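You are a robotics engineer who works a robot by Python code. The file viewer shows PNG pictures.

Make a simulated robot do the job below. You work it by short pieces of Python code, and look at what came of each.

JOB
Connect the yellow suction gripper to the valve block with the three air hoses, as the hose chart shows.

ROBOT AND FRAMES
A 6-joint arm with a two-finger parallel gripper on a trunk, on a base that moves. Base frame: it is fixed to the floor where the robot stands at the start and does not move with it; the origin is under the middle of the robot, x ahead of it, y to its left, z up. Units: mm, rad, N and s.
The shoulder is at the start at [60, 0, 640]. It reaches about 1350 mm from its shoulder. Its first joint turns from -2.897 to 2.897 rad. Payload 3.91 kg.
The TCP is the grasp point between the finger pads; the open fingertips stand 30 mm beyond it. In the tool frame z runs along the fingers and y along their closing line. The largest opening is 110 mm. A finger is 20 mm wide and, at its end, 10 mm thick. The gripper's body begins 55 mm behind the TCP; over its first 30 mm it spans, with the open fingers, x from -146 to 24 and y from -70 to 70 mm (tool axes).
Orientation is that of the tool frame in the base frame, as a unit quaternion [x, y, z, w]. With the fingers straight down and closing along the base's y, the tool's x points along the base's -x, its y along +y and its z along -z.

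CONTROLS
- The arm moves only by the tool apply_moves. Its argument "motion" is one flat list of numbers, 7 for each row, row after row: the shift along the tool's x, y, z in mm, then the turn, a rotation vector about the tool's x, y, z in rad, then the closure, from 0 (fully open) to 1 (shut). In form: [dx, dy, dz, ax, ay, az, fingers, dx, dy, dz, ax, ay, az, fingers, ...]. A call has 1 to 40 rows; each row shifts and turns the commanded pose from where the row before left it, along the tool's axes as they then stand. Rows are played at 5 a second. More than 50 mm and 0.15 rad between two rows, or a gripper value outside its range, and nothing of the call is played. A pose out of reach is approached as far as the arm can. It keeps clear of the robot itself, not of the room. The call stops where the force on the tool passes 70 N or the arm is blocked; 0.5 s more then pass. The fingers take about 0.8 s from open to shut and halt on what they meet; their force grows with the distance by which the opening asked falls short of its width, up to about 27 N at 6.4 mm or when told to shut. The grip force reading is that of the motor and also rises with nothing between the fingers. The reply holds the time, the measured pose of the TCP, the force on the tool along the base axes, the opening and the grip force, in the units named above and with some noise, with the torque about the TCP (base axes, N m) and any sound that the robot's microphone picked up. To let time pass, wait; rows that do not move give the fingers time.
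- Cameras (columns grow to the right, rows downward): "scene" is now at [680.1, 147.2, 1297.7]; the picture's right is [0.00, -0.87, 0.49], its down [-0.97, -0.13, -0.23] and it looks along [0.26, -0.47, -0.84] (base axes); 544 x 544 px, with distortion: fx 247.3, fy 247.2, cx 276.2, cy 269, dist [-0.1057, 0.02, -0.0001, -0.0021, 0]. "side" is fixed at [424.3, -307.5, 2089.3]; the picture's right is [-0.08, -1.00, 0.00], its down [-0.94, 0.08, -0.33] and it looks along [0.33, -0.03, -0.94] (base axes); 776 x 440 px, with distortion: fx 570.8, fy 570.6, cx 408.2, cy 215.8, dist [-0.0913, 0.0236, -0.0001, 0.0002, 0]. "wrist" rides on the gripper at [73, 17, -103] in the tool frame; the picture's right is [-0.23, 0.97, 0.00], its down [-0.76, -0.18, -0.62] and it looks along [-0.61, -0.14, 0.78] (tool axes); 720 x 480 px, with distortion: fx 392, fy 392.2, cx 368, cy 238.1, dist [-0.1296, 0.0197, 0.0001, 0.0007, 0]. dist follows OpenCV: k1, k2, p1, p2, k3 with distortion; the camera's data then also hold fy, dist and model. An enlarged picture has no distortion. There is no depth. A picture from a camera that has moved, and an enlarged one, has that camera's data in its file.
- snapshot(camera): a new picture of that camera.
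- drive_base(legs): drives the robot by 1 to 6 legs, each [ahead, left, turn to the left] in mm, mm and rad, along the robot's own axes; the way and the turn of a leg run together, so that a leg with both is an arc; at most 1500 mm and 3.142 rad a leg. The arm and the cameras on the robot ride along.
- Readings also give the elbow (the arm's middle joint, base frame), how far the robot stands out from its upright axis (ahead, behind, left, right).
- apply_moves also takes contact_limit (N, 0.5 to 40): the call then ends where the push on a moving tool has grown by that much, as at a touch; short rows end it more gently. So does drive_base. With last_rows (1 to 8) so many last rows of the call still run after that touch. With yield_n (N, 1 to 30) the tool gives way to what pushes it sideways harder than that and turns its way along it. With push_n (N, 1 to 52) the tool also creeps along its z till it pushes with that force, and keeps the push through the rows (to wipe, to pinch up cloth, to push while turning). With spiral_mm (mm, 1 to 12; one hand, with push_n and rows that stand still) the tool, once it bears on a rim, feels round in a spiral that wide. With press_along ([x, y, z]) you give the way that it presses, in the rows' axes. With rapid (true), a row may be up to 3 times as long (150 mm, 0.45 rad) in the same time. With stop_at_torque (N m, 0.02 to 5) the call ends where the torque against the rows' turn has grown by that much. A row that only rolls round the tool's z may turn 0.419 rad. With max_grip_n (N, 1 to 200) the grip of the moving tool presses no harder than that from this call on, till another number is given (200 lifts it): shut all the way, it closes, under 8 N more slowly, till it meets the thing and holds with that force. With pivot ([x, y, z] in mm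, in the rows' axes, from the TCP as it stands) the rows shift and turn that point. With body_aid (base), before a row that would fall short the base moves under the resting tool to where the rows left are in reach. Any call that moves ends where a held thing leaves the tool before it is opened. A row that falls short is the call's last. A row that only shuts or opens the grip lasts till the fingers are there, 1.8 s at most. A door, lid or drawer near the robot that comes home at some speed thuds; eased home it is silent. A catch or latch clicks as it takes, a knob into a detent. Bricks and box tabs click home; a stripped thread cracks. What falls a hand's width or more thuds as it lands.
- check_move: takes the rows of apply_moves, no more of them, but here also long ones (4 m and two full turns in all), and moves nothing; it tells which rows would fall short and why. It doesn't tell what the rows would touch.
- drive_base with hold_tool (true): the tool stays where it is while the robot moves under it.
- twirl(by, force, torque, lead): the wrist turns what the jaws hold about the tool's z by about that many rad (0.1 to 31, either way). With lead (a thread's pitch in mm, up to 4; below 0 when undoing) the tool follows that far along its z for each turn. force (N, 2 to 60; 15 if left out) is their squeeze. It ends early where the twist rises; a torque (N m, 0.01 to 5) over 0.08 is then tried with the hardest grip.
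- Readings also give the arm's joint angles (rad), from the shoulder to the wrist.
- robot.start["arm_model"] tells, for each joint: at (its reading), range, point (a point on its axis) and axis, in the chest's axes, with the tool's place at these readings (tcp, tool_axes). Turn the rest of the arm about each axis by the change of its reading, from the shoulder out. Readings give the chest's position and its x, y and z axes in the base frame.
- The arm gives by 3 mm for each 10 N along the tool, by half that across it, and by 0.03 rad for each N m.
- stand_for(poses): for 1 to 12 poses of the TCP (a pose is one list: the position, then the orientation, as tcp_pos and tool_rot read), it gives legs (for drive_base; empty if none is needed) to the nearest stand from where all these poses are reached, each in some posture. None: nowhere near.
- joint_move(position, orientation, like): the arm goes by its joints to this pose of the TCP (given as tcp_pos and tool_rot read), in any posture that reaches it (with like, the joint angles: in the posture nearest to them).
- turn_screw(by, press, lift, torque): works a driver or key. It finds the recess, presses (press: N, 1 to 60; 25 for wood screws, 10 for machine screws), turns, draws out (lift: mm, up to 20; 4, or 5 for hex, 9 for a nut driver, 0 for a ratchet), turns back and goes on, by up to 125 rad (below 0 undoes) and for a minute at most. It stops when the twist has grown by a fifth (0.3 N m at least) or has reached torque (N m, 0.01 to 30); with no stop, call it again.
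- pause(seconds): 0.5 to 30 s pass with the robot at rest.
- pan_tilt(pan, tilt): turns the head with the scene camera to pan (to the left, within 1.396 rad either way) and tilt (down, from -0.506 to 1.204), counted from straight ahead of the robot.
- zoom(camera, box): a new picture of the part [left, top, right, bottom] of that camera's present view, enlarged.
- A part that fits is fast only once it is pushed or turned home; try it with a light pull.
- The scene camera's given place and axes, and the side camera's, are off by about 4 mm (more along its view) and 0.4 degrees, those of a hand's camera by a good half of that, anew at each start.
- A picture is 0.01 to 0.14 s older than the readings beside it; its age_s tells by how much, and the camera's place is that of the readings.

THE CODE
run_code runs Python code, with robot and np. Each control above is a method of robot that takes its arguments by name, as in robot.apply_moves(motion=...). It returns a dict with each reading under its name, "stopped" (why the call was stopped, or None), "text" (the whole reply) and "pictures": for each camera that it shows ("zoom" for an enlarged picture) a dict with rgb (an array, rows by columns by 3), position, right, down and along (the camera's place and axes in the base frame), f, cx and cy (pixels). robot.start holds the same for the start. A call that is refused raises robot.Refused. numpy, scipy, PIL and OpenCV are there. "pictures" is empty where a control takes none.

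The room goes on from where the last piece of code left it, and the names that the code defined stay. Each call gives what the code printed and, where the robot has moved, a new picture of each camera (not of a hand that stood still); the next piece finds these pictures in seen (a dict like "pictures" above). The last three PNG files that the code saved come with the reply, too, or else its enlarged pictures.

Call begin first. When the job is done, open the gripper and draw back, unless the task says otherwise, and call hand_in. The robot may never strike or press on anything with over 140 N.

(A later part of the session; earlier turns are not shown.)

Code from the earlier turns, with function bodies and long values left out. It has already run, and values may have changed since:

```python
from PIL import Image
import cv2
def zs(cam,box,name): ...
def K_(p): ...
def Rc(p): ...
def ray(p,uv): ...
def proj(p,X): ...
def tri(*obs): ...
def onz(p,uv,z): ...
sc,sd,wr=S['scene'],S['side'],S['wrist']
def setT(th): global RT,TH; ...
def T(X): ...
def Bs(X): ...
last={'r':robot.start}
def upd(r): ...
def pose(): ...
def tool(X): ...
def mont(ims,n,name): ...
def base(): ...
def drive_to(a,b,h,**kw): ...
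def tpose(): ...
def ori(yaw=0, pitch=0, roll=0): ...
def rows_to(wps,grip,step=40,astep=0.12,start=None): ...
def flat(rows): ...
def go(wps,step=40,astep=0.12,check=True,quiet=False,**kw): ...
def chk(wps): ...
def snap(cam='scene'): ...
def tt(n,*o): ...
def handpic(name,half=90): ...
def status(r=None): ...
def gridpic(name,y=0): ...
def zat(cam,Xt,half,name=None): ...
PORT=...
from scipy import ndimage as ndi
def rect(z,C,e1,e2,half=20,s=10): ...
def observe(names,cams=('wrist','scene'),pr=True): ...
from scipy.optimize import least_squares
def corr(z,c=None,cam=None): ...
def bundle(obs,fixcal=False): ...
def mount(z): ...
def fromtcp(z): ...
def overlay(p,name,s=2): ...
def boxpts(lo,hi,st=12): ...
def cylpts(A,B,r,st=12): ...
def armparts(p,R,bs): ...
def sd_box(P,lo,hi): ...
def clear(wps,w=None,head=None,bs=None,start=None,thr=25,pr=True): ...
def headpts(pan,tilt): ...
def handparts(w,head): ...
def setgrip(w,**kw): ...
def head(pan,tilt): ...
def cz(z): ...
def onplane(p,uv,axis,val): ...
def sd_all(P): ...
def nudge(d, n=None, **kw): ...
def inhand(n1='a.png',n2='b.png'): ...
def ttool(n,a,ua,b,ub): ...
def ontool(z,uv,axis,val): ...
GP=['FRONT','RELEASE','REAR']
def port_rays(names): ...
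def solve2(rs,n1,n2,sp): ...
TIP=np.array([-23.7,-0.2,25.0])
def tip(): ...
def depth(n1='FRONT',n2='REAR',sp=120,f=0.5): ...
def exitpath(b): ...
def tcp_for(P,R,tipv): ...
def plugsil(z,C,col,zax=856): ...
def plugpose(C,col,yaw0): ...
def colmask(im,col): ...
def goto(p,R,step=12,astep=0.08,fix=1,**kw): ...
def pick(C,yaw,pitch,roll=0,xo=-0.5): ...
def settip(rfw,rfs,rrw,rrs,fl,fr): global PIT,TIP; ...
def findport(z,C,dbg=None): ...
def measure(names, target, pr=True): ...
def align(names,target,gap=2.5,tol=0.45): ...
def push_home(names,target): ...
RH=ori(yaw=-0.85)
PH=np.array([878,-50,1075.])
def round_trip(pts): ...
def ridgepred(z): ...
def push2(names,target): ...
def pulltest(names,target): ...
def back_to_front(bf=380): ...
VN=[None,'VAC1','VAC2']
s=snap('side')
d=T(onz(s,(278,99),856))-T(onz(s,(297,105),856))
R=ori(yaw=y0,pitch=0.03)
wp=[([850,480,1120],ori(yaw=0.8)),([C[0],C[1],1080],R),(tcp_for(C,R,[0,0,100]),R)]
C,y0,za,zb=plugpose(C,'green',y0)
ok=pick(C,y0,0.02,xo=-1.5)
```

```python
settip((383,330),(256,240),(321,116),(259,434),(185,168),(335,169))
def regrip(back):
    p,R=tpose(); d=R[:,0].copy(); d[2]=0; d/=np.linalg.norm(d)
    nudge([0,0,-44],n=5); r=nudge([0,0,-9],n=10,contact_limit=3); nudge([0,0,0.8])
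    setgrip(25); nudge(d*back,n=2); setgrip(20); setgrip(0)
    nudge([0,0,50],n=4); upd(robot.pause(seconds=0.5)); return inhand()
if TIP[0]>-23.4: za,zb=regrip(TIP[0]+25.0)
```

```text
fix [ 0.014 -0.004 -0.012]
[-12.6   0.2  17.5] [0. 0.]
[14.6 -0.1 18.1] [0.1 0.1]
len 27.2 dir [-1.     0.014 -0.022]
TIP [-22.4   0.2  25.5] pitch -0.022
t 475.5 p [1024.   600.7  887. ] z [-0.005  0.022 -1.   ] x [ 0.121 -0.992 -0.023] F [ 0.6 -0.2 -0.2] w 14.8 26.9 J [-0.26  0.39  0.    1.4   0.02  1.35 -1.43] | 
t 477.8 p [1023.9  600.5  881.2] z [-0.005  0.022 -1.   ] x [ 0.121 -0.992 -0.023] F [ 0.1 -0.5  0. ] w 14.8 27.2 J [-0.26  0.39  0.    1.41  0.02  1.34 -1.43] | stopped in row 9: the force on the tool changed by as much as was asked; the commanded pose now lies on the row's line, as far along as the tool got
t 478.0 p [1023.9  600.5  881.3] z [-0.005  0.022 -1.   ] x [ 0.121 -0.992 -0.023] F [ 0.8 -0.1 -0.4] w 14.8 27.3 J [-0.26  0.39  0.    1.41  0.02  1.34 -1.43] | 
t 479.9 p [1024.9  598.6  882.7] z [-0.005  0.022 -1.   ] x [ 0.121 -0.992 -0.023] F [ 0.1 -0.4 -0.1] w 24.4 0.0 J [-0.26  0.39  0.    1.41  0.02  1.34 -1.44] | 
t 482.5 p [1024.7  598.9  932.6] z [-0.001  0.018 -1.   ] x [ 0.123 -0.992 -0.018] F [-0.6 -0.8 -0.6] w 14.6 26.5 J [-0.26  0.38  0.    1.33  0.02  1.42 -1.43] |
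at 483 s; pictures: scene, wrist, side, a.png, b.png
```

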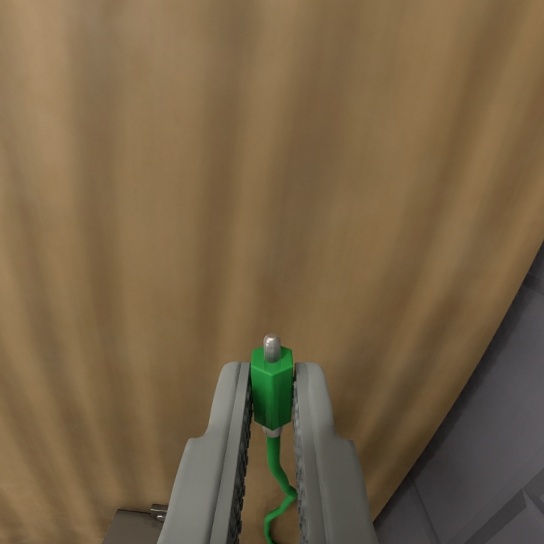

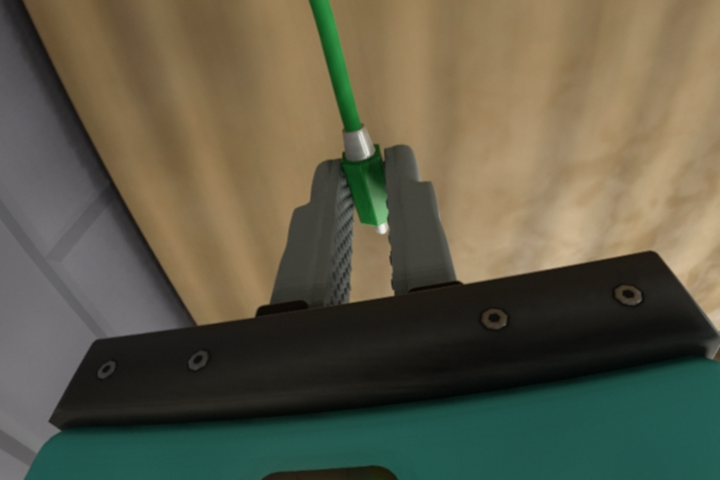

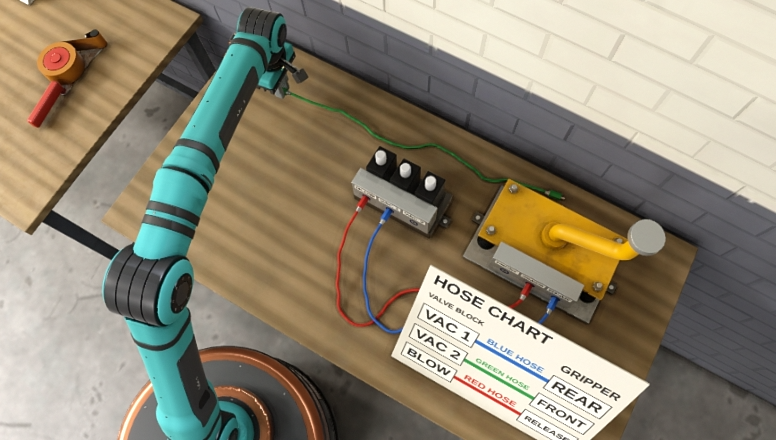

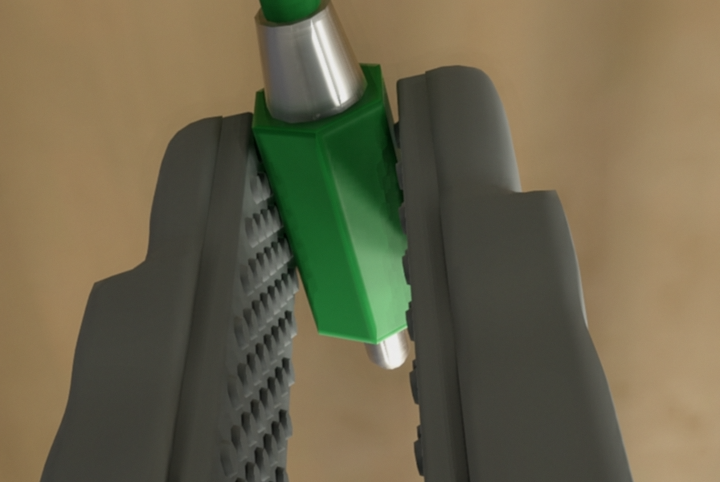

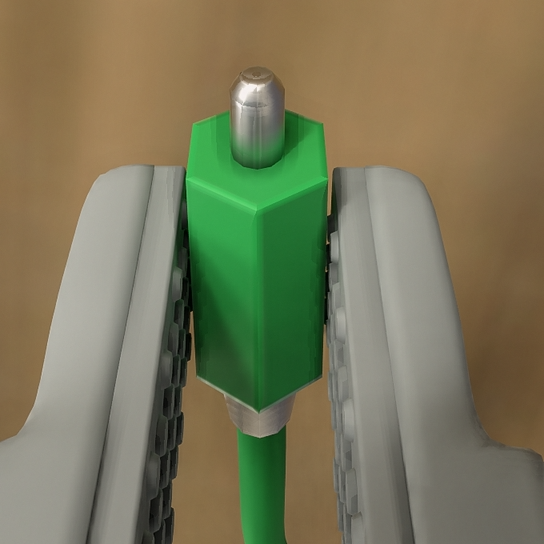

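```python
settip((376,342),(256,211),(317,135),(259,410),(185,168),(335,169))
wp=[([1055,690,965],ori(yaw=1.57)),([1055,800,1020],ori(yaw=1.57,pitch=0.1)),([1010,820,1180],ori(yaw=1.25,pitch=0.55)),([960,790,1380],ori(yaw=0.8,pitch=1.0))]
clear(wp); chk(wp)
r=go(wp[:2],step=15,contact_limit=4)
```

```text
fix [ 0.014 -0.004 -0.012]
[-15.4   0.2  18.2] [0.1 0.1]
[11.7 -0.2 18.6] [0.1 0.1]
len 27.1 dir [-1.     0.012 -0.017]
TIP [-25.1   0.2  26.2] pitch -0.017
clearance: []
every row is in reach
t 492.4 p [1054.4  799.6 1018.7] z [-0.001  0.1   -0.995] x [ 0.    -0.995 -0.1  ] F [ 0.1  0.4 -0.5] w 14.6 26.8 J [-0.45  0.59  0.    0.85  0.09  1.66 -1.11] |
at 492 s; pictures: scene, wrist, side
```

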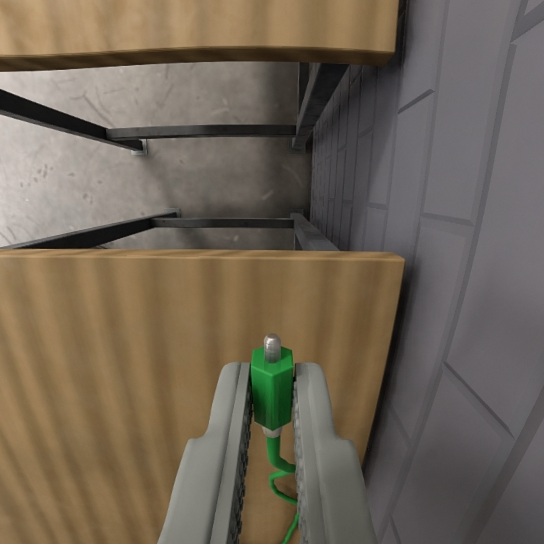

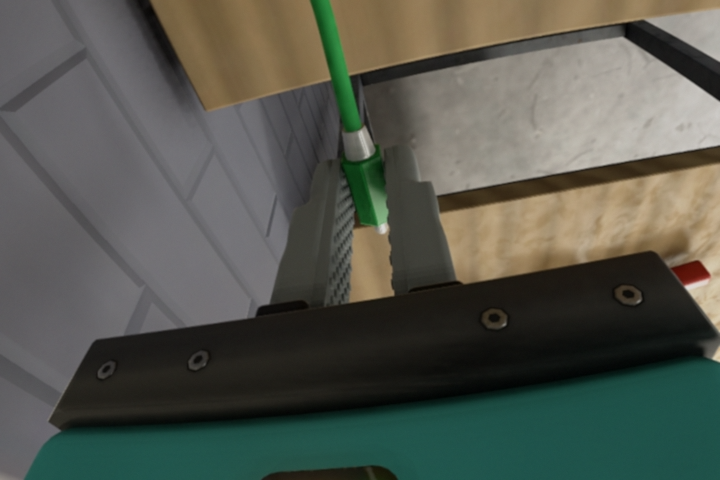

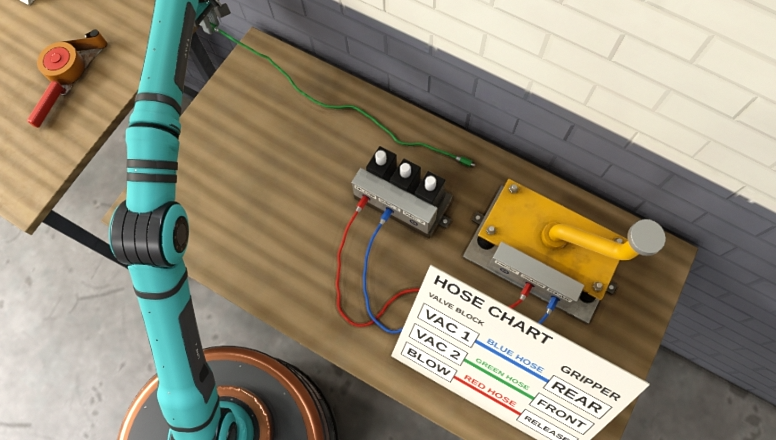

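```python
r=go(wp[2:3],step=15,contact_limit=4); Image.fromarray(snap('side')['rgb']).save('a.png')
if not r['stopped']: r=go(wp[3:],step=15,contact_limit=4)
```

```text
t 499.5 p [1011.1  820.1 1180.2] z [ 0.164  0.499 -0.851] x [-0.267 -0.808 -0.525] F [-0.7 -0.4 -0.7] w 14.6 26.8 J [-0.42  0.44  0.    0.83  0.4   1.48 -0.78] | 
t 508.6 p [ 960.4  790.5 1379.9] z [ 0.59   0.598 -0.543] x [-0.375 -0.393 -0.84 ] F [-1.   0.6 -0.3] w 14.6 27.4 J [-0.44  0.26  0.    0.83  0.33  1.1  -0.36] |
at 509 s; pictures: scene, wrist, side, a.png
```

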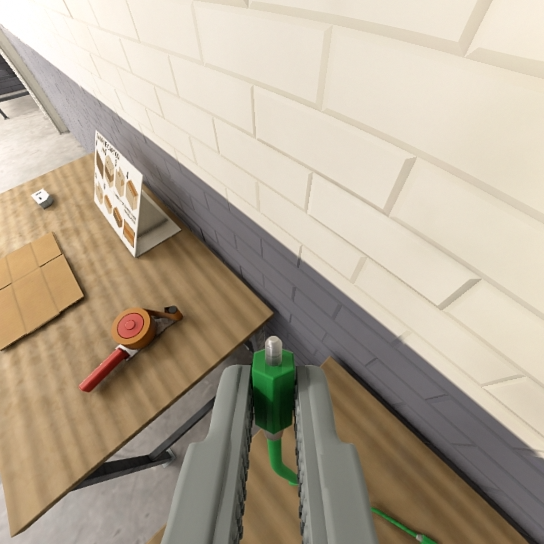

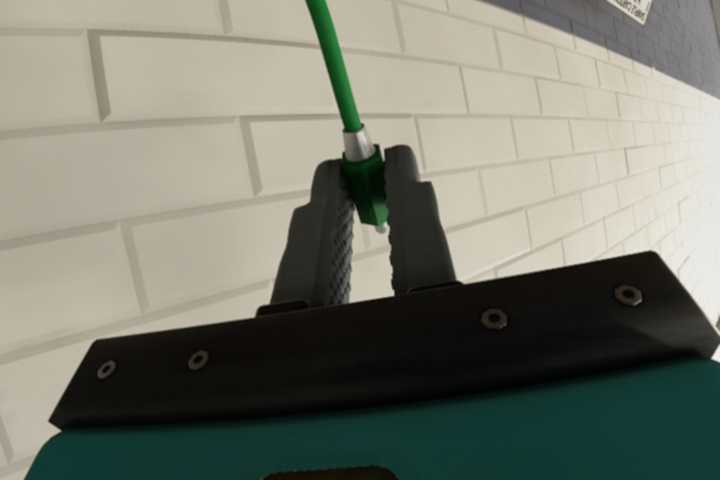

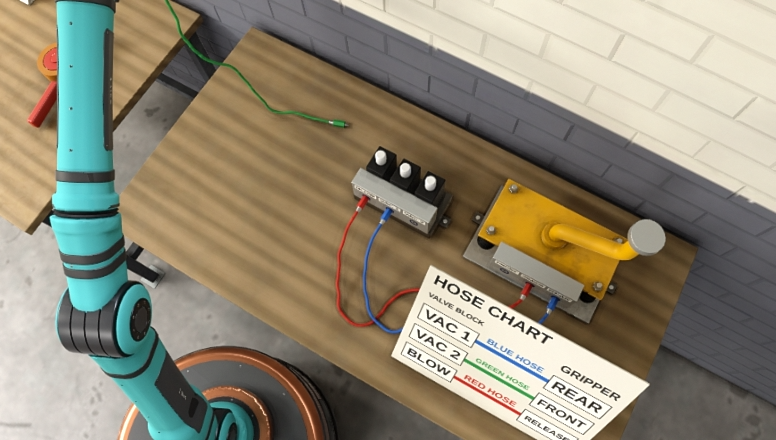

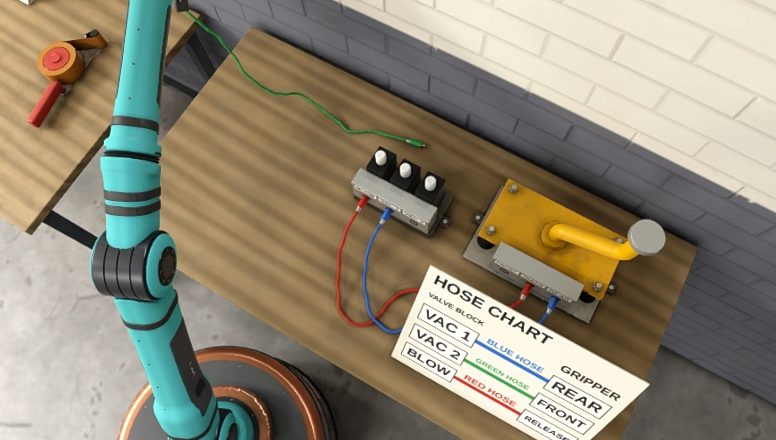

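```python
wp=[([820,760,1460],ori(yaw=0.6,pitch=1.1)),([630,690,1470],ori(yaw=0.35,pitch=1.1))]
clear(wp); r=chk(wp)
if 'every row' in r['text']:
    r=go(wp[:1],step=12); Image.fromarray(snap('side')['rgb']).save('a.png'); r=go(wp[1:],step=12)
```

```text
clearance: []
every row is in reach
t 512.0 p [ 820.   759.2 1459.9] z [ 0.73   0.507 -0.457] x [-0.382 -0.252 -0.889] F [ 0.3 -0.8  0.2] w 14.6 26.8 J [-0.56  0.03  0.    0.99  0.04  1.02 -0.04] | 
t 516.7 p [ 629.1  689.9 1469.4] z [ 0.84   0.307 -0.447] x [-0.42  -0.153 -0.895] F [-0.2 -0.  -0.1] w 14.6 26.9 J [-0.84 -0.26  0.    1.25 -0.48  1.14  0.45] |
at 517 s; pictures: scene, wrist, side, a.png
```

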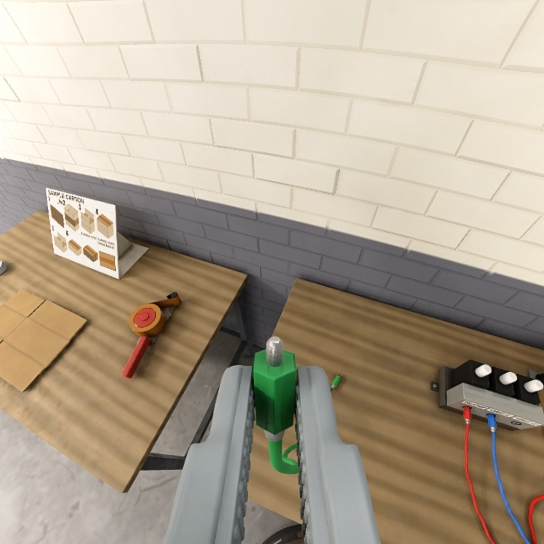

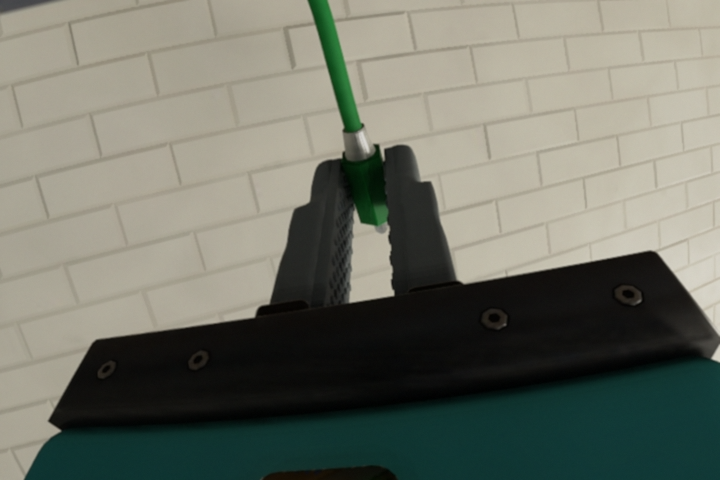

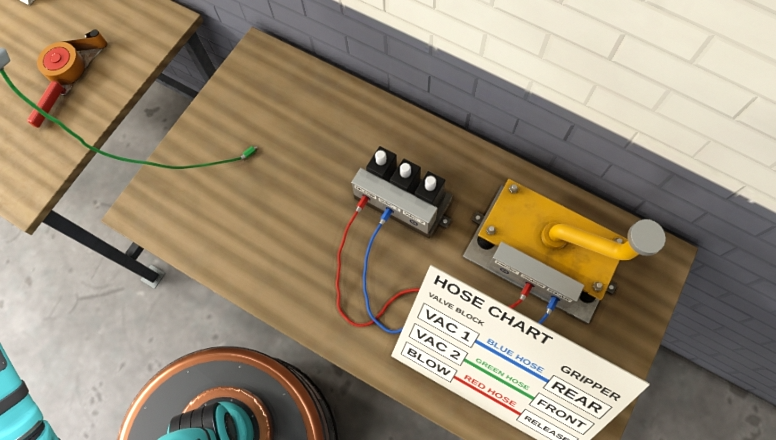

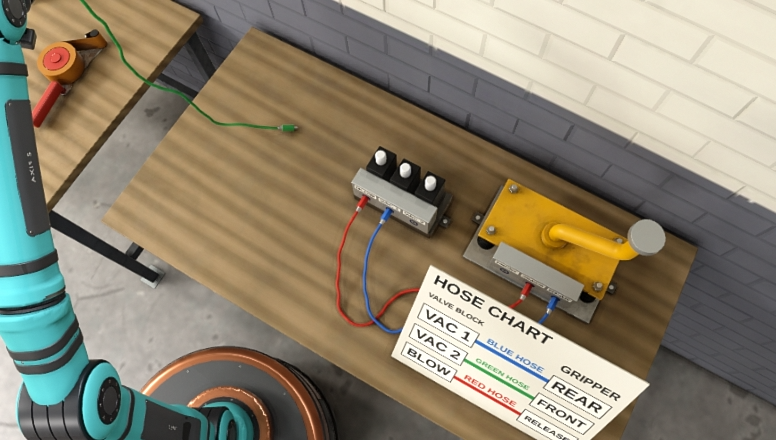

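```python
wp=[([610,500,1440],ori(yaw=0.0,pitch=1.0)),([640,330,1310],ori(yaw=-0.4,pitch=0.5)),([750,220,1190],ori(yaw=-0.7,pitch=0.1)),([850,120,1130],ori(yaw=-0.8))]
clear(wp); r=chk(wp)
if 'every row' in r['text']:
    r=go(wp[:2],step=12); Image.fromarray(snap('side')['rgb']).save('a.png'); r=go(wp[2:],step=12)
    upd(robot.pause(seconds=0.5)); za,zb=inhand('b.png','c.png'); print(ridgepred(za))
```

```text
clearance: []
every row is in reach
t 524.4 p [ 639.4  331.2 1309.6] z [ 0.437 -0.194 -0.878] x [-0.809  0.341 -0.478] F [-0.4 -1.1 -0.5] w 14.6 26.9 J [ 0.04 -0.35  0.    1.48 -0.18  1.55  0.32] | 
t 531.7 p [ 850.6  120.5 1130.2] z [ 0.005  0.006 -1.   ] x [-0.698  0.716  0.001] F [ 0.1 -0.7 -1.3] w 14.6 27.1 J [0.41 0.14 0.   1.3  0.01 1.7  0.39] | 
[[397.773 341.867]
 [339.877 133.449]]
at 532 s; pictures: scene, wrist, side, a.png, b.png, c.png
```

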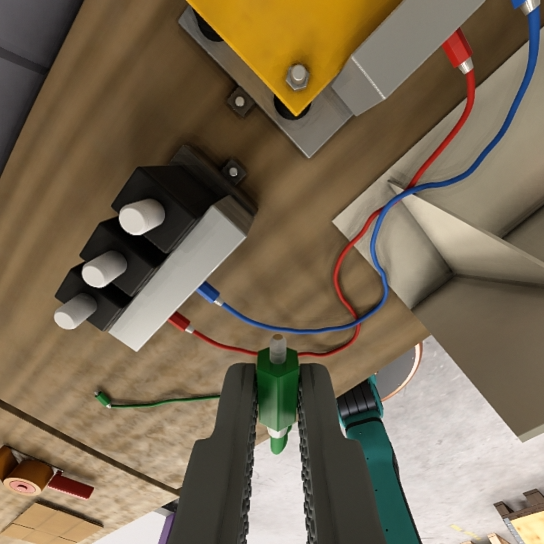

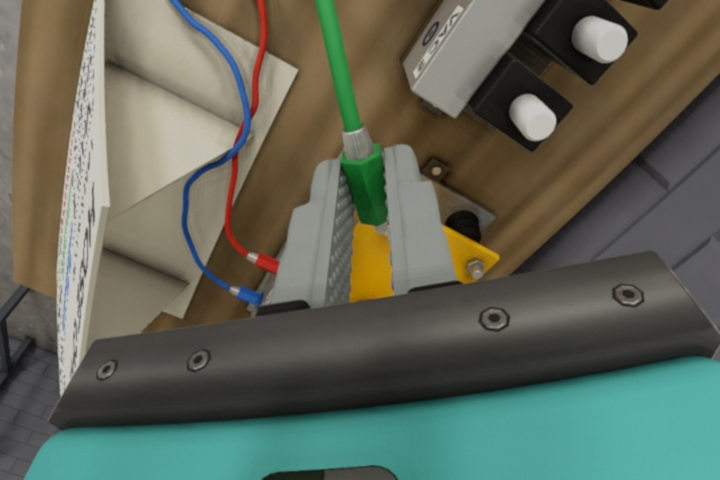

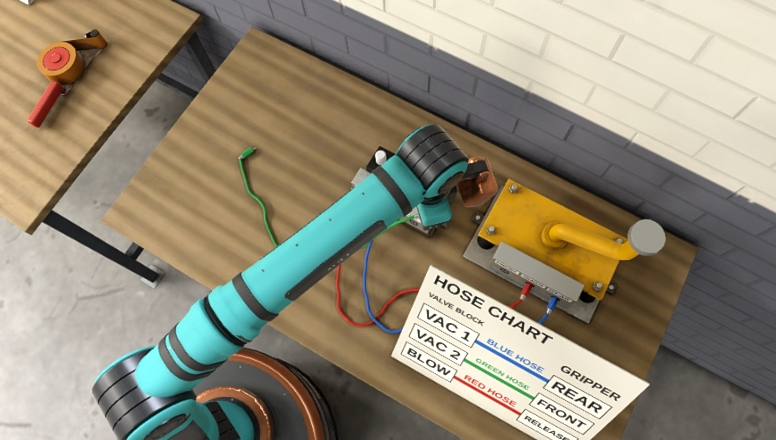

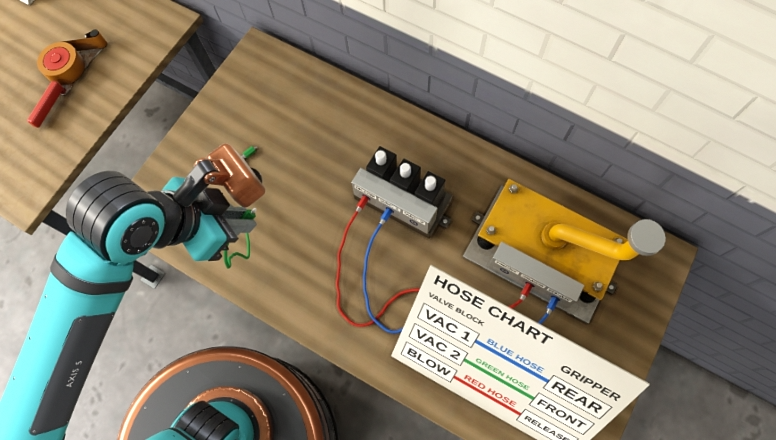

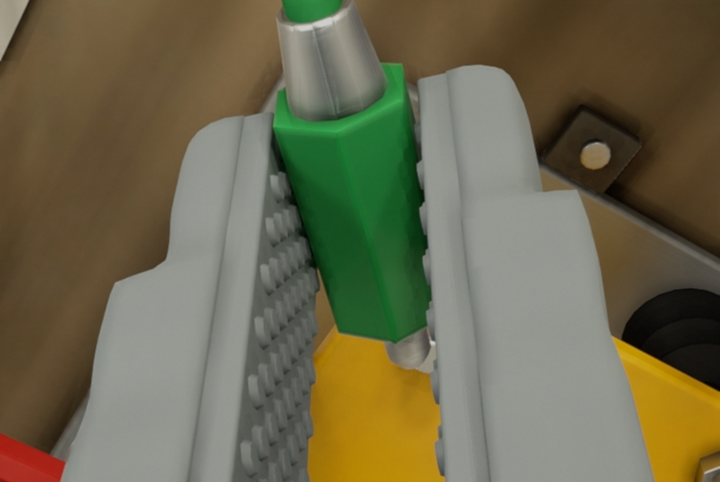

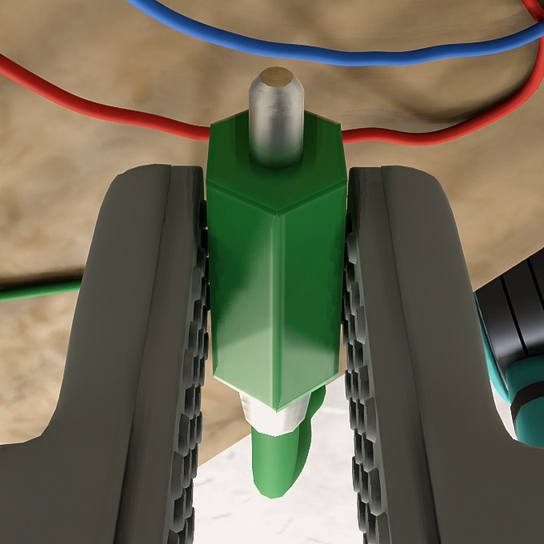

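```python
head(1.39,0.6)
wp=[([858,40,1100],RH),(PH,RH)]; clear(wp); go(wp,step=15)
ok=round_trip([(183,200),(183,-100),(180,-440),(285,-695),(545,-795),(805,-780)])
Rg=ori(yaw=-0.005,pitch=PIT)
PRE=tcp_for(PORT['FRONT']-[6,0,0],Rg,TIP); print(PRE)
wp=[([862,-45,1015],ori(yaw=-0.85,pitch=-0.03)),([850,-45,985],ori(yaw=-0.75,pitch=-0.03)),([850,-50,955],ori(yaw=-0.5,pitch=-0.03)),(PRE,Rg)]
clear(wp+[(PRE+[15,0,0],Rg)]); chk(wp)
```

```text
clearance: []
t 538.5 p [ 878.2  -49.5 1075.2] z [-0.002  0.    -1.   ] x [-0.666  0.746  0.002] F [-0.5  1.  -1.2] w 14.6 26.8 J [0.6  0.31 0.   1.17 0.   1.66 0.25] | 
drive None [178.738 199.175   0.002]
   tool [ 878.8  -51.4 1073.3] [0.38 0.16 0.   1.38 0.   1.6  0.47] 14.6
drive None [182.509 -96.47    0.   ]
   tool [ 877.2  -52.4 1074.9] [-0.07  0.07  0.    1.49 -0.    1.58  0.92] 14.6
drive None [ 179.708 -439.035    0.003]
   tool [ 878.3  -49.2 1073.8] [-0.55  0.26  0.    1.24 -0.    1.64  1.4 ] 14.6
drive None [ 284.355 -698.905   -0.003]
   tool [ 877.4  -52.5 1074.5] [-0.88  0.45  0.    0.97 -0.    1.72  1.73] 14.6
drive None [ 548.392 -790.888    0.002]
   tool [ 879.9  -51.8 1075. ] [-1.22  0.35  0.    1.12 -0.    1.67  2.07] 14.6
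drive None [ 808.237 -779.708    0.002]
   tool [ 882.6  -51.1 1075.7] [-1.55  0.24  0.    1.28 -0.    1.63  2.4 ] 14.6
[850.835 -58.836 941.898]
clearance: [('fing', 'manif', 3.9, [866, -59, 942]), ('wcam', 'chart', 10.6, [851, -58, 944]), ('wcam', 'rib-20', 18.1, [851, -58, 944]), ('body', 'chart', 23.0, [854, -45, 995])]
every row is in reach
at 575 s; pictures: scene, wrist, side
```

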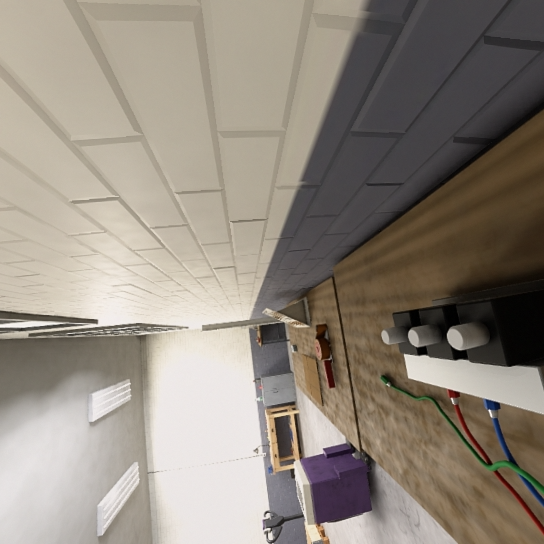

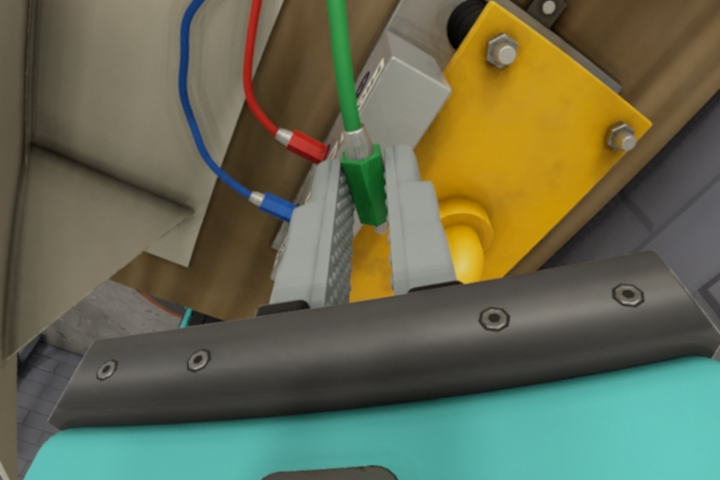

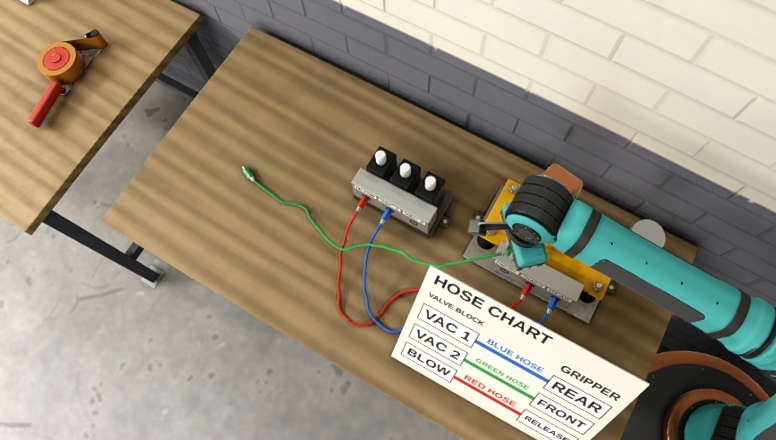

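```python
PRE=tcp_for(PORT['FRONT']-[5.5,0,0],Rg,TIP)
wp=[([862,-45,1015],ori(yaw=-0.85,pitch=-0.03)),([850,-45,985],ori(yaw=-0.75,pitch=-0.03)),([850,-50,944],ori(yaw=-0.5,pitch=-0.03)),(PRE,Rg)]
r=go(wp,step=9,astep=0.06,contact_limit=5)
def findring(z,C):
    s=10; im,X=rect(z,C,[0,-1,0],[0,0,-1],half=20,s=s); f=im.astype(float)+4
    g=ndi.gaussian_filter(f.mean(2),1.2); bl=ndi.gaussian_filter(f[...,2]/(f[...,0]+f[...,1])*2,1.2)
    c=np.array([20.,20.])
    for it in range(3):
        pts=[]; r=np.arange(7.5,15.5,0.05) if it==0 else np.arange(8.8,12.6,0.05)
        for t in np.radians(np.arange(-88,89,2)):
            d=np.array([np.sin(t),-np.cos(t)]); q=(c+r[:,None]*d)*s
            v=ndi.map_coordinates(g,[q[:,1],q[:,0]],order=1); b=ndi.map_coordinates(bl,[q[:,1],q[:,0]],order=1)
            hi=np.median(v[-12:]); i=np.where(v<hi*0.68)[0]
            if not len(i) or i[-1]>len(r)-10 or i[-1]<12: continue
            if b[max(0,i[-1]-22):i[-1]].max()<1.35: continue
            pts.append(q[i[-1]]/s)
        if len(pts)<35: return None
        pts=np.array(pts)
        so=least_squares(lambda q:np.append(np.hypot(*(pts-q[:2]).T)-q[2],(q[2]-10.5)*3),[*c,10.5],loss='cauchy',f_scale=0.12); c=so.x[:2]
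    P=np.array(C,float)+np.array([0,-(c[0]-20),-(c[1]-20)]); return proj(z,Bs(P)),P,2*so.x[2],int((np.abs(so.fun)<0.2).sum())
upd(robot.pause(seconds=0.5)); ims=[]
for n in GP:
    z=zat('wrist',PORT[n],60); q=cz(z); o=findport(q,PORT[n]); o2=findring(q,PORT[n])
    print(n,o and (o[1].round(2),o[3]),o2 and (o2[1].round(2),round(o2[2],2),o2[3])); ims.append(Image.fromarray(rect(q,PORT[n],[0,-1,0],[0,0,-1])[0]))
mont(ims,3,'b.png'); print(tip())
za2=zat('wrist',tip()+[3,0,0],50,'a.png')
```

```text
t 583.3 p [850.9 -61.7 941.7] z [-0.014 -0.002 -1.   ] x [-1.     0.008  0.014] F [-0.1  0.7 -0.6] w 14.6 27.1 J [-1.59  0.22  0.    1.55  0.01  1.38  1.6 ] | 
FRONT None (array([881.5 , -59.35, 913.2 ]), np.float64(21.0), 42)
RELEASE None (array([ 881.2 , -119.68,  912.95]), np.float64(21.93), 72)
REAR None (array([ 880.9 , -180.61,  913.02]), np.float64(22.11), 80)
[875.589 -61.897 915.171]
at 584 s; pictures: scene, wrist, side, b.png, a.png
```

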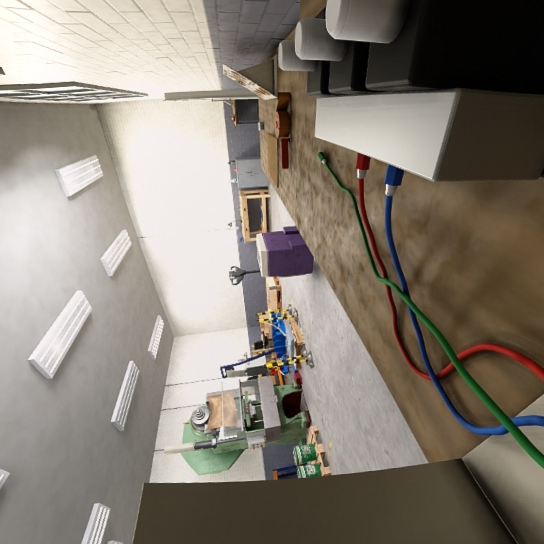

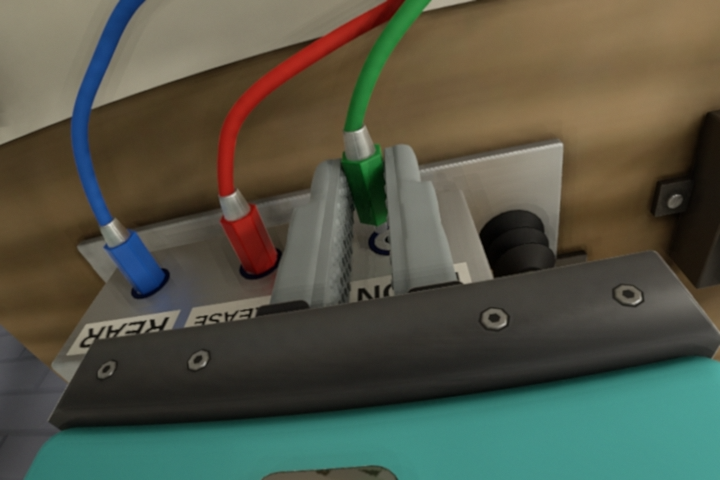

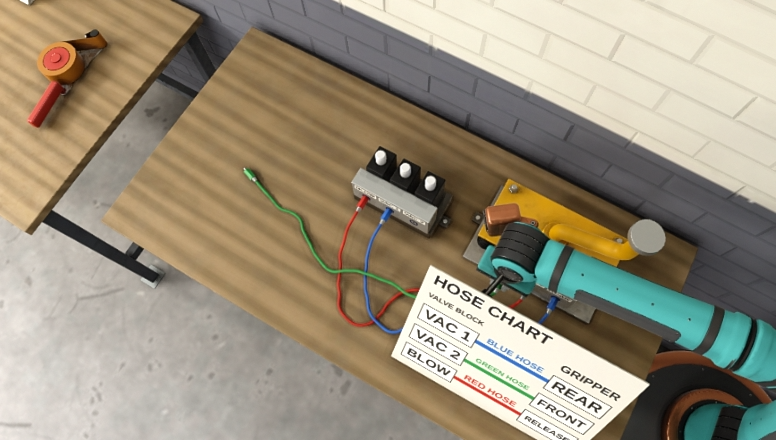

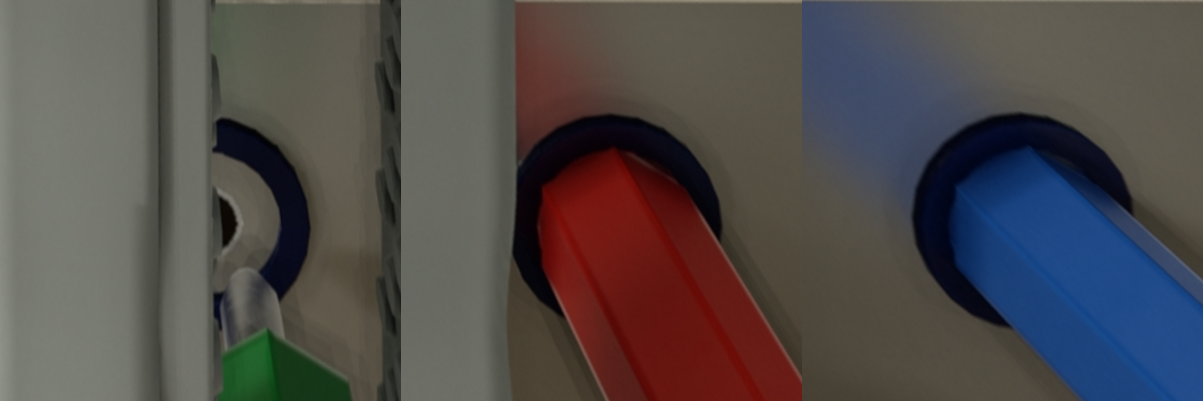

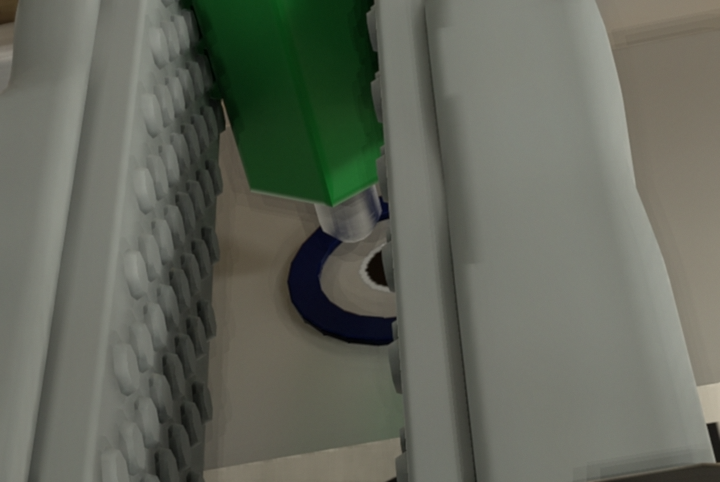

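```python
_fp=findport
def findport(z,C):
    o=_fp(z,C)
    if o is not None: return o
    o=findring(z,C)
    return None if o is None or o[3]<55 else (o[0],o[1],o[2],60)
nudge([0,3,0],n=2,contact_limit=4)
ok,e=align(GP,'FRONT',gap=3.5)
za2=zat('wrist',tip()+[3,0,0],50,'a.png')
if ok:
    r=nudge([9.5,0,0],n=12,contact_limit=5); e,F=measure(GP,'FRONT')
    za2=zat('wrist',tip(),50,'b.png')
```

```text
t 584.6 p [852.  -58.4 942.4] z [-0.013 -0.004 -1.   ] x [-1.     0.008  0.013] F [-0.3  0.2  0. ] w 14.6 27.1 J [-1.59  0.22  0.    1.54  0.01  1.38  1.6 ] | 
[('FRONT', 55), ('RELEASE', 60), ('REAR', 60)] port [881.5 -59.  915.7] [-0.005  0.   ] cost 0.1 err [ 4.74 -0.4  -0.28] F [0.8 0.2 0. ]
t 587.8 p [852.7 -58.4 942.3] z [-0.014 -0.002 -1.   ] x [-1.     0.008  0.014] F [0.7 0.7 0. ] w 14.6 27.1 J [-1.59  0.22  0.    1.54  0.01  1.38  1.6 ] | 
[('FRONT', 58), ('RELEASE', 60), ('REAR', 60)] port [881.4 -58.4 914.7] [-0.005  0.   ] cost 0.2 err [ 4.   -0.43  0.03] F [-0.2  0.5 -0.5]
t 594.0 p [860.  -57.8 941. ] z [-0.015 -0.005 -1.   ] x [-1.     0.008  0.015] F [-0.2  0.8 -1.8] w 14.6 27.5 J [-1.58  0.22  0.    1.54  0.02  1.38  1.59] | stopped in row 12: the force on the tool changed by as much as was asked; the commanded pose now lies on the row's line, as far along as the tool got
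[('RELEASE', 60), ('REAR', 60)] port [881. -58. 915.] [-0.006  0.   ] cost 0.1 err [-3.63 -0.07  0.56] F [ 0.5 -0.5 -2.3]
at 595 s; pictures: scene, wrist, side, a.png, b.png
```

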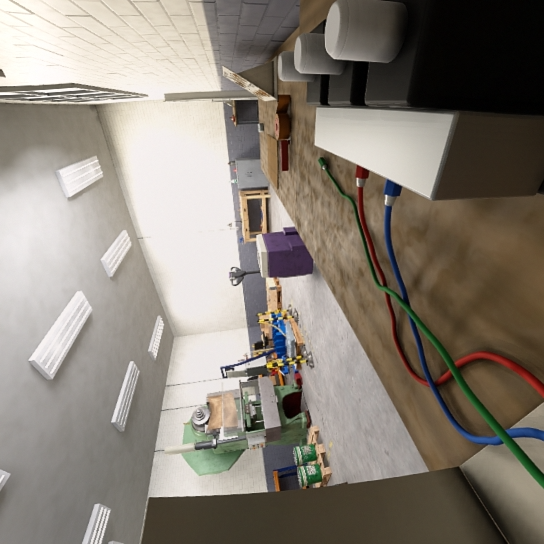

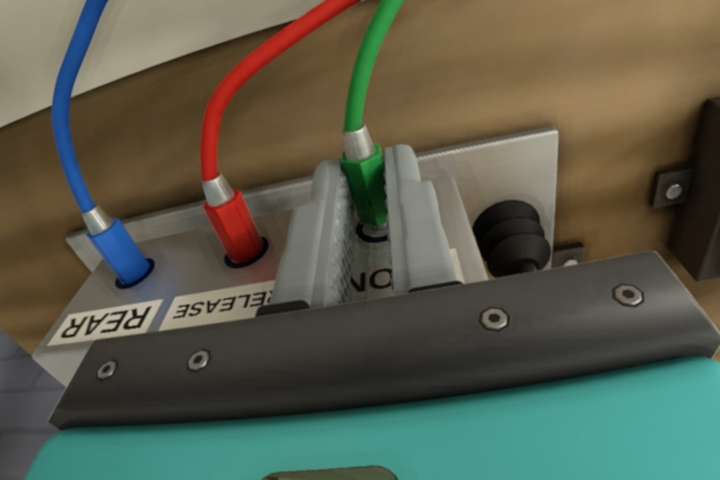

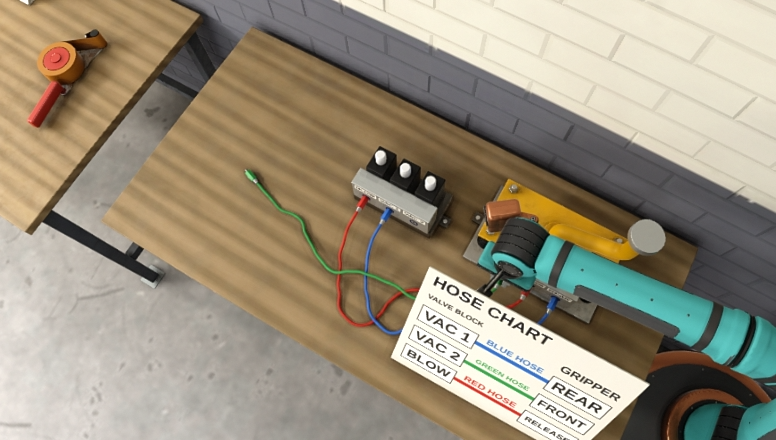

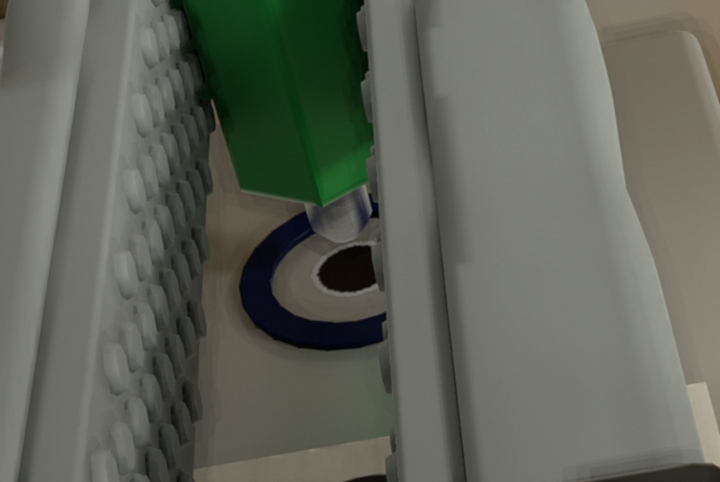

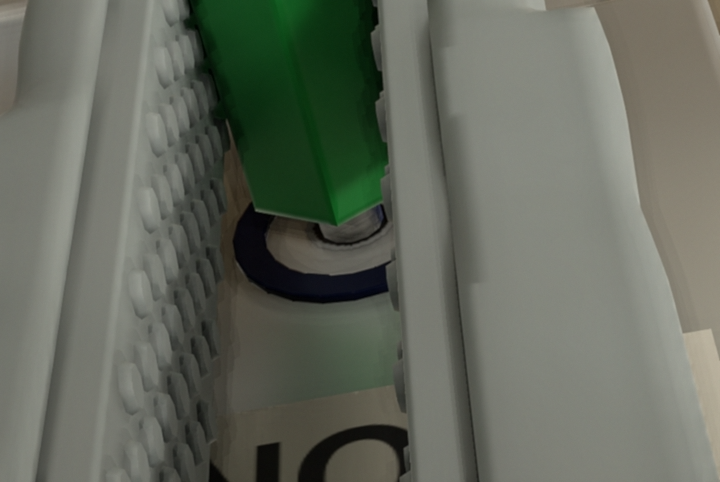

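```python
def cmpchart(name='a.png'):
    s=snap('side'); ims=[]
    for (u,v) in[(431,264),(391,355),(649,383)]:
        for p in(sd,s):
            ims.append(Image.fromarray(p['rgb'][v-20:v+20,u-20:u+20]).resize((400,400),Image.BICUBIC))
    mont(ims[0::2]+ims[1::2],3,name)
    g0=cv2.cvtColor(sd['rgb'],cv2.COLOR_RGB2GRAY).astype(np.float32); g1=cv2.cvtColor(s['rgb'],cv2.COLOR_RGB2GRAY).astype(np.float32)
    for lab,(u,v) in[('HOSE',(455,287)),('BLOW',(428,366)),('REAR',(578,398)),('tape',(60,62))]:
        c=cv2.matchTemplate(g1[v-28:v+28,u-30:u+30],g0[v-13:v+13,u-15:u+15],cv2.TM_CCOEFF_NORMED); c=cv2.resize(c,None,fx=10,fy=10,interpolation=cv2.INTER_CUBIC)
        j,i=np.unravel_index(c.argmax(),c.shape); print(lab,round((i+.5)/10-.5-15,1),round((j+.5)/10-.5-15,1),round(float(c.max()),2))
cmpchart(); handpic('b.png',55); print(last['r']['text'])
```

```text
HOSE -0.8 1.6 1.0
BLOW -0.3 1.6 0.97
REAR -0.1 0.8 0.98
tape -0.1 0.1 1.0
time: 594.5
tcp_pos: [681.9, -527.1, 941.0]
tool_rot: [0.295, 0.955, 0.0, -0.008]
wrist_force: [0.6, -1.3, -2.4]
mean force: [0.16, -0.74, -2.31]
wrist_torque: [0.02, 0.03, -0.05]
gripper_width: 14.6
finger_force: 27.1
joint angles: [-1.58, 0.22, 0.0, 1.545, 0.014, 1.377, 1.587]
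elbow: [382.8, -989.6, 1207.4]
robot x, y, heading: [236.6, -1097.8, -0.589]
stands out: [305.0, 305.0, 822.0, 305.0]
chest position: [287.7, -1131.9, 639.7]
chest axes: [[0.8309, -0.5564, -0.001], [0.5564, 0.8309, -0.0033], [0.0027, 0.0022, 1.0]]
head pan, tilt: [1.391, 0.599]
at 595 s; pictures: a.png, b.png
```

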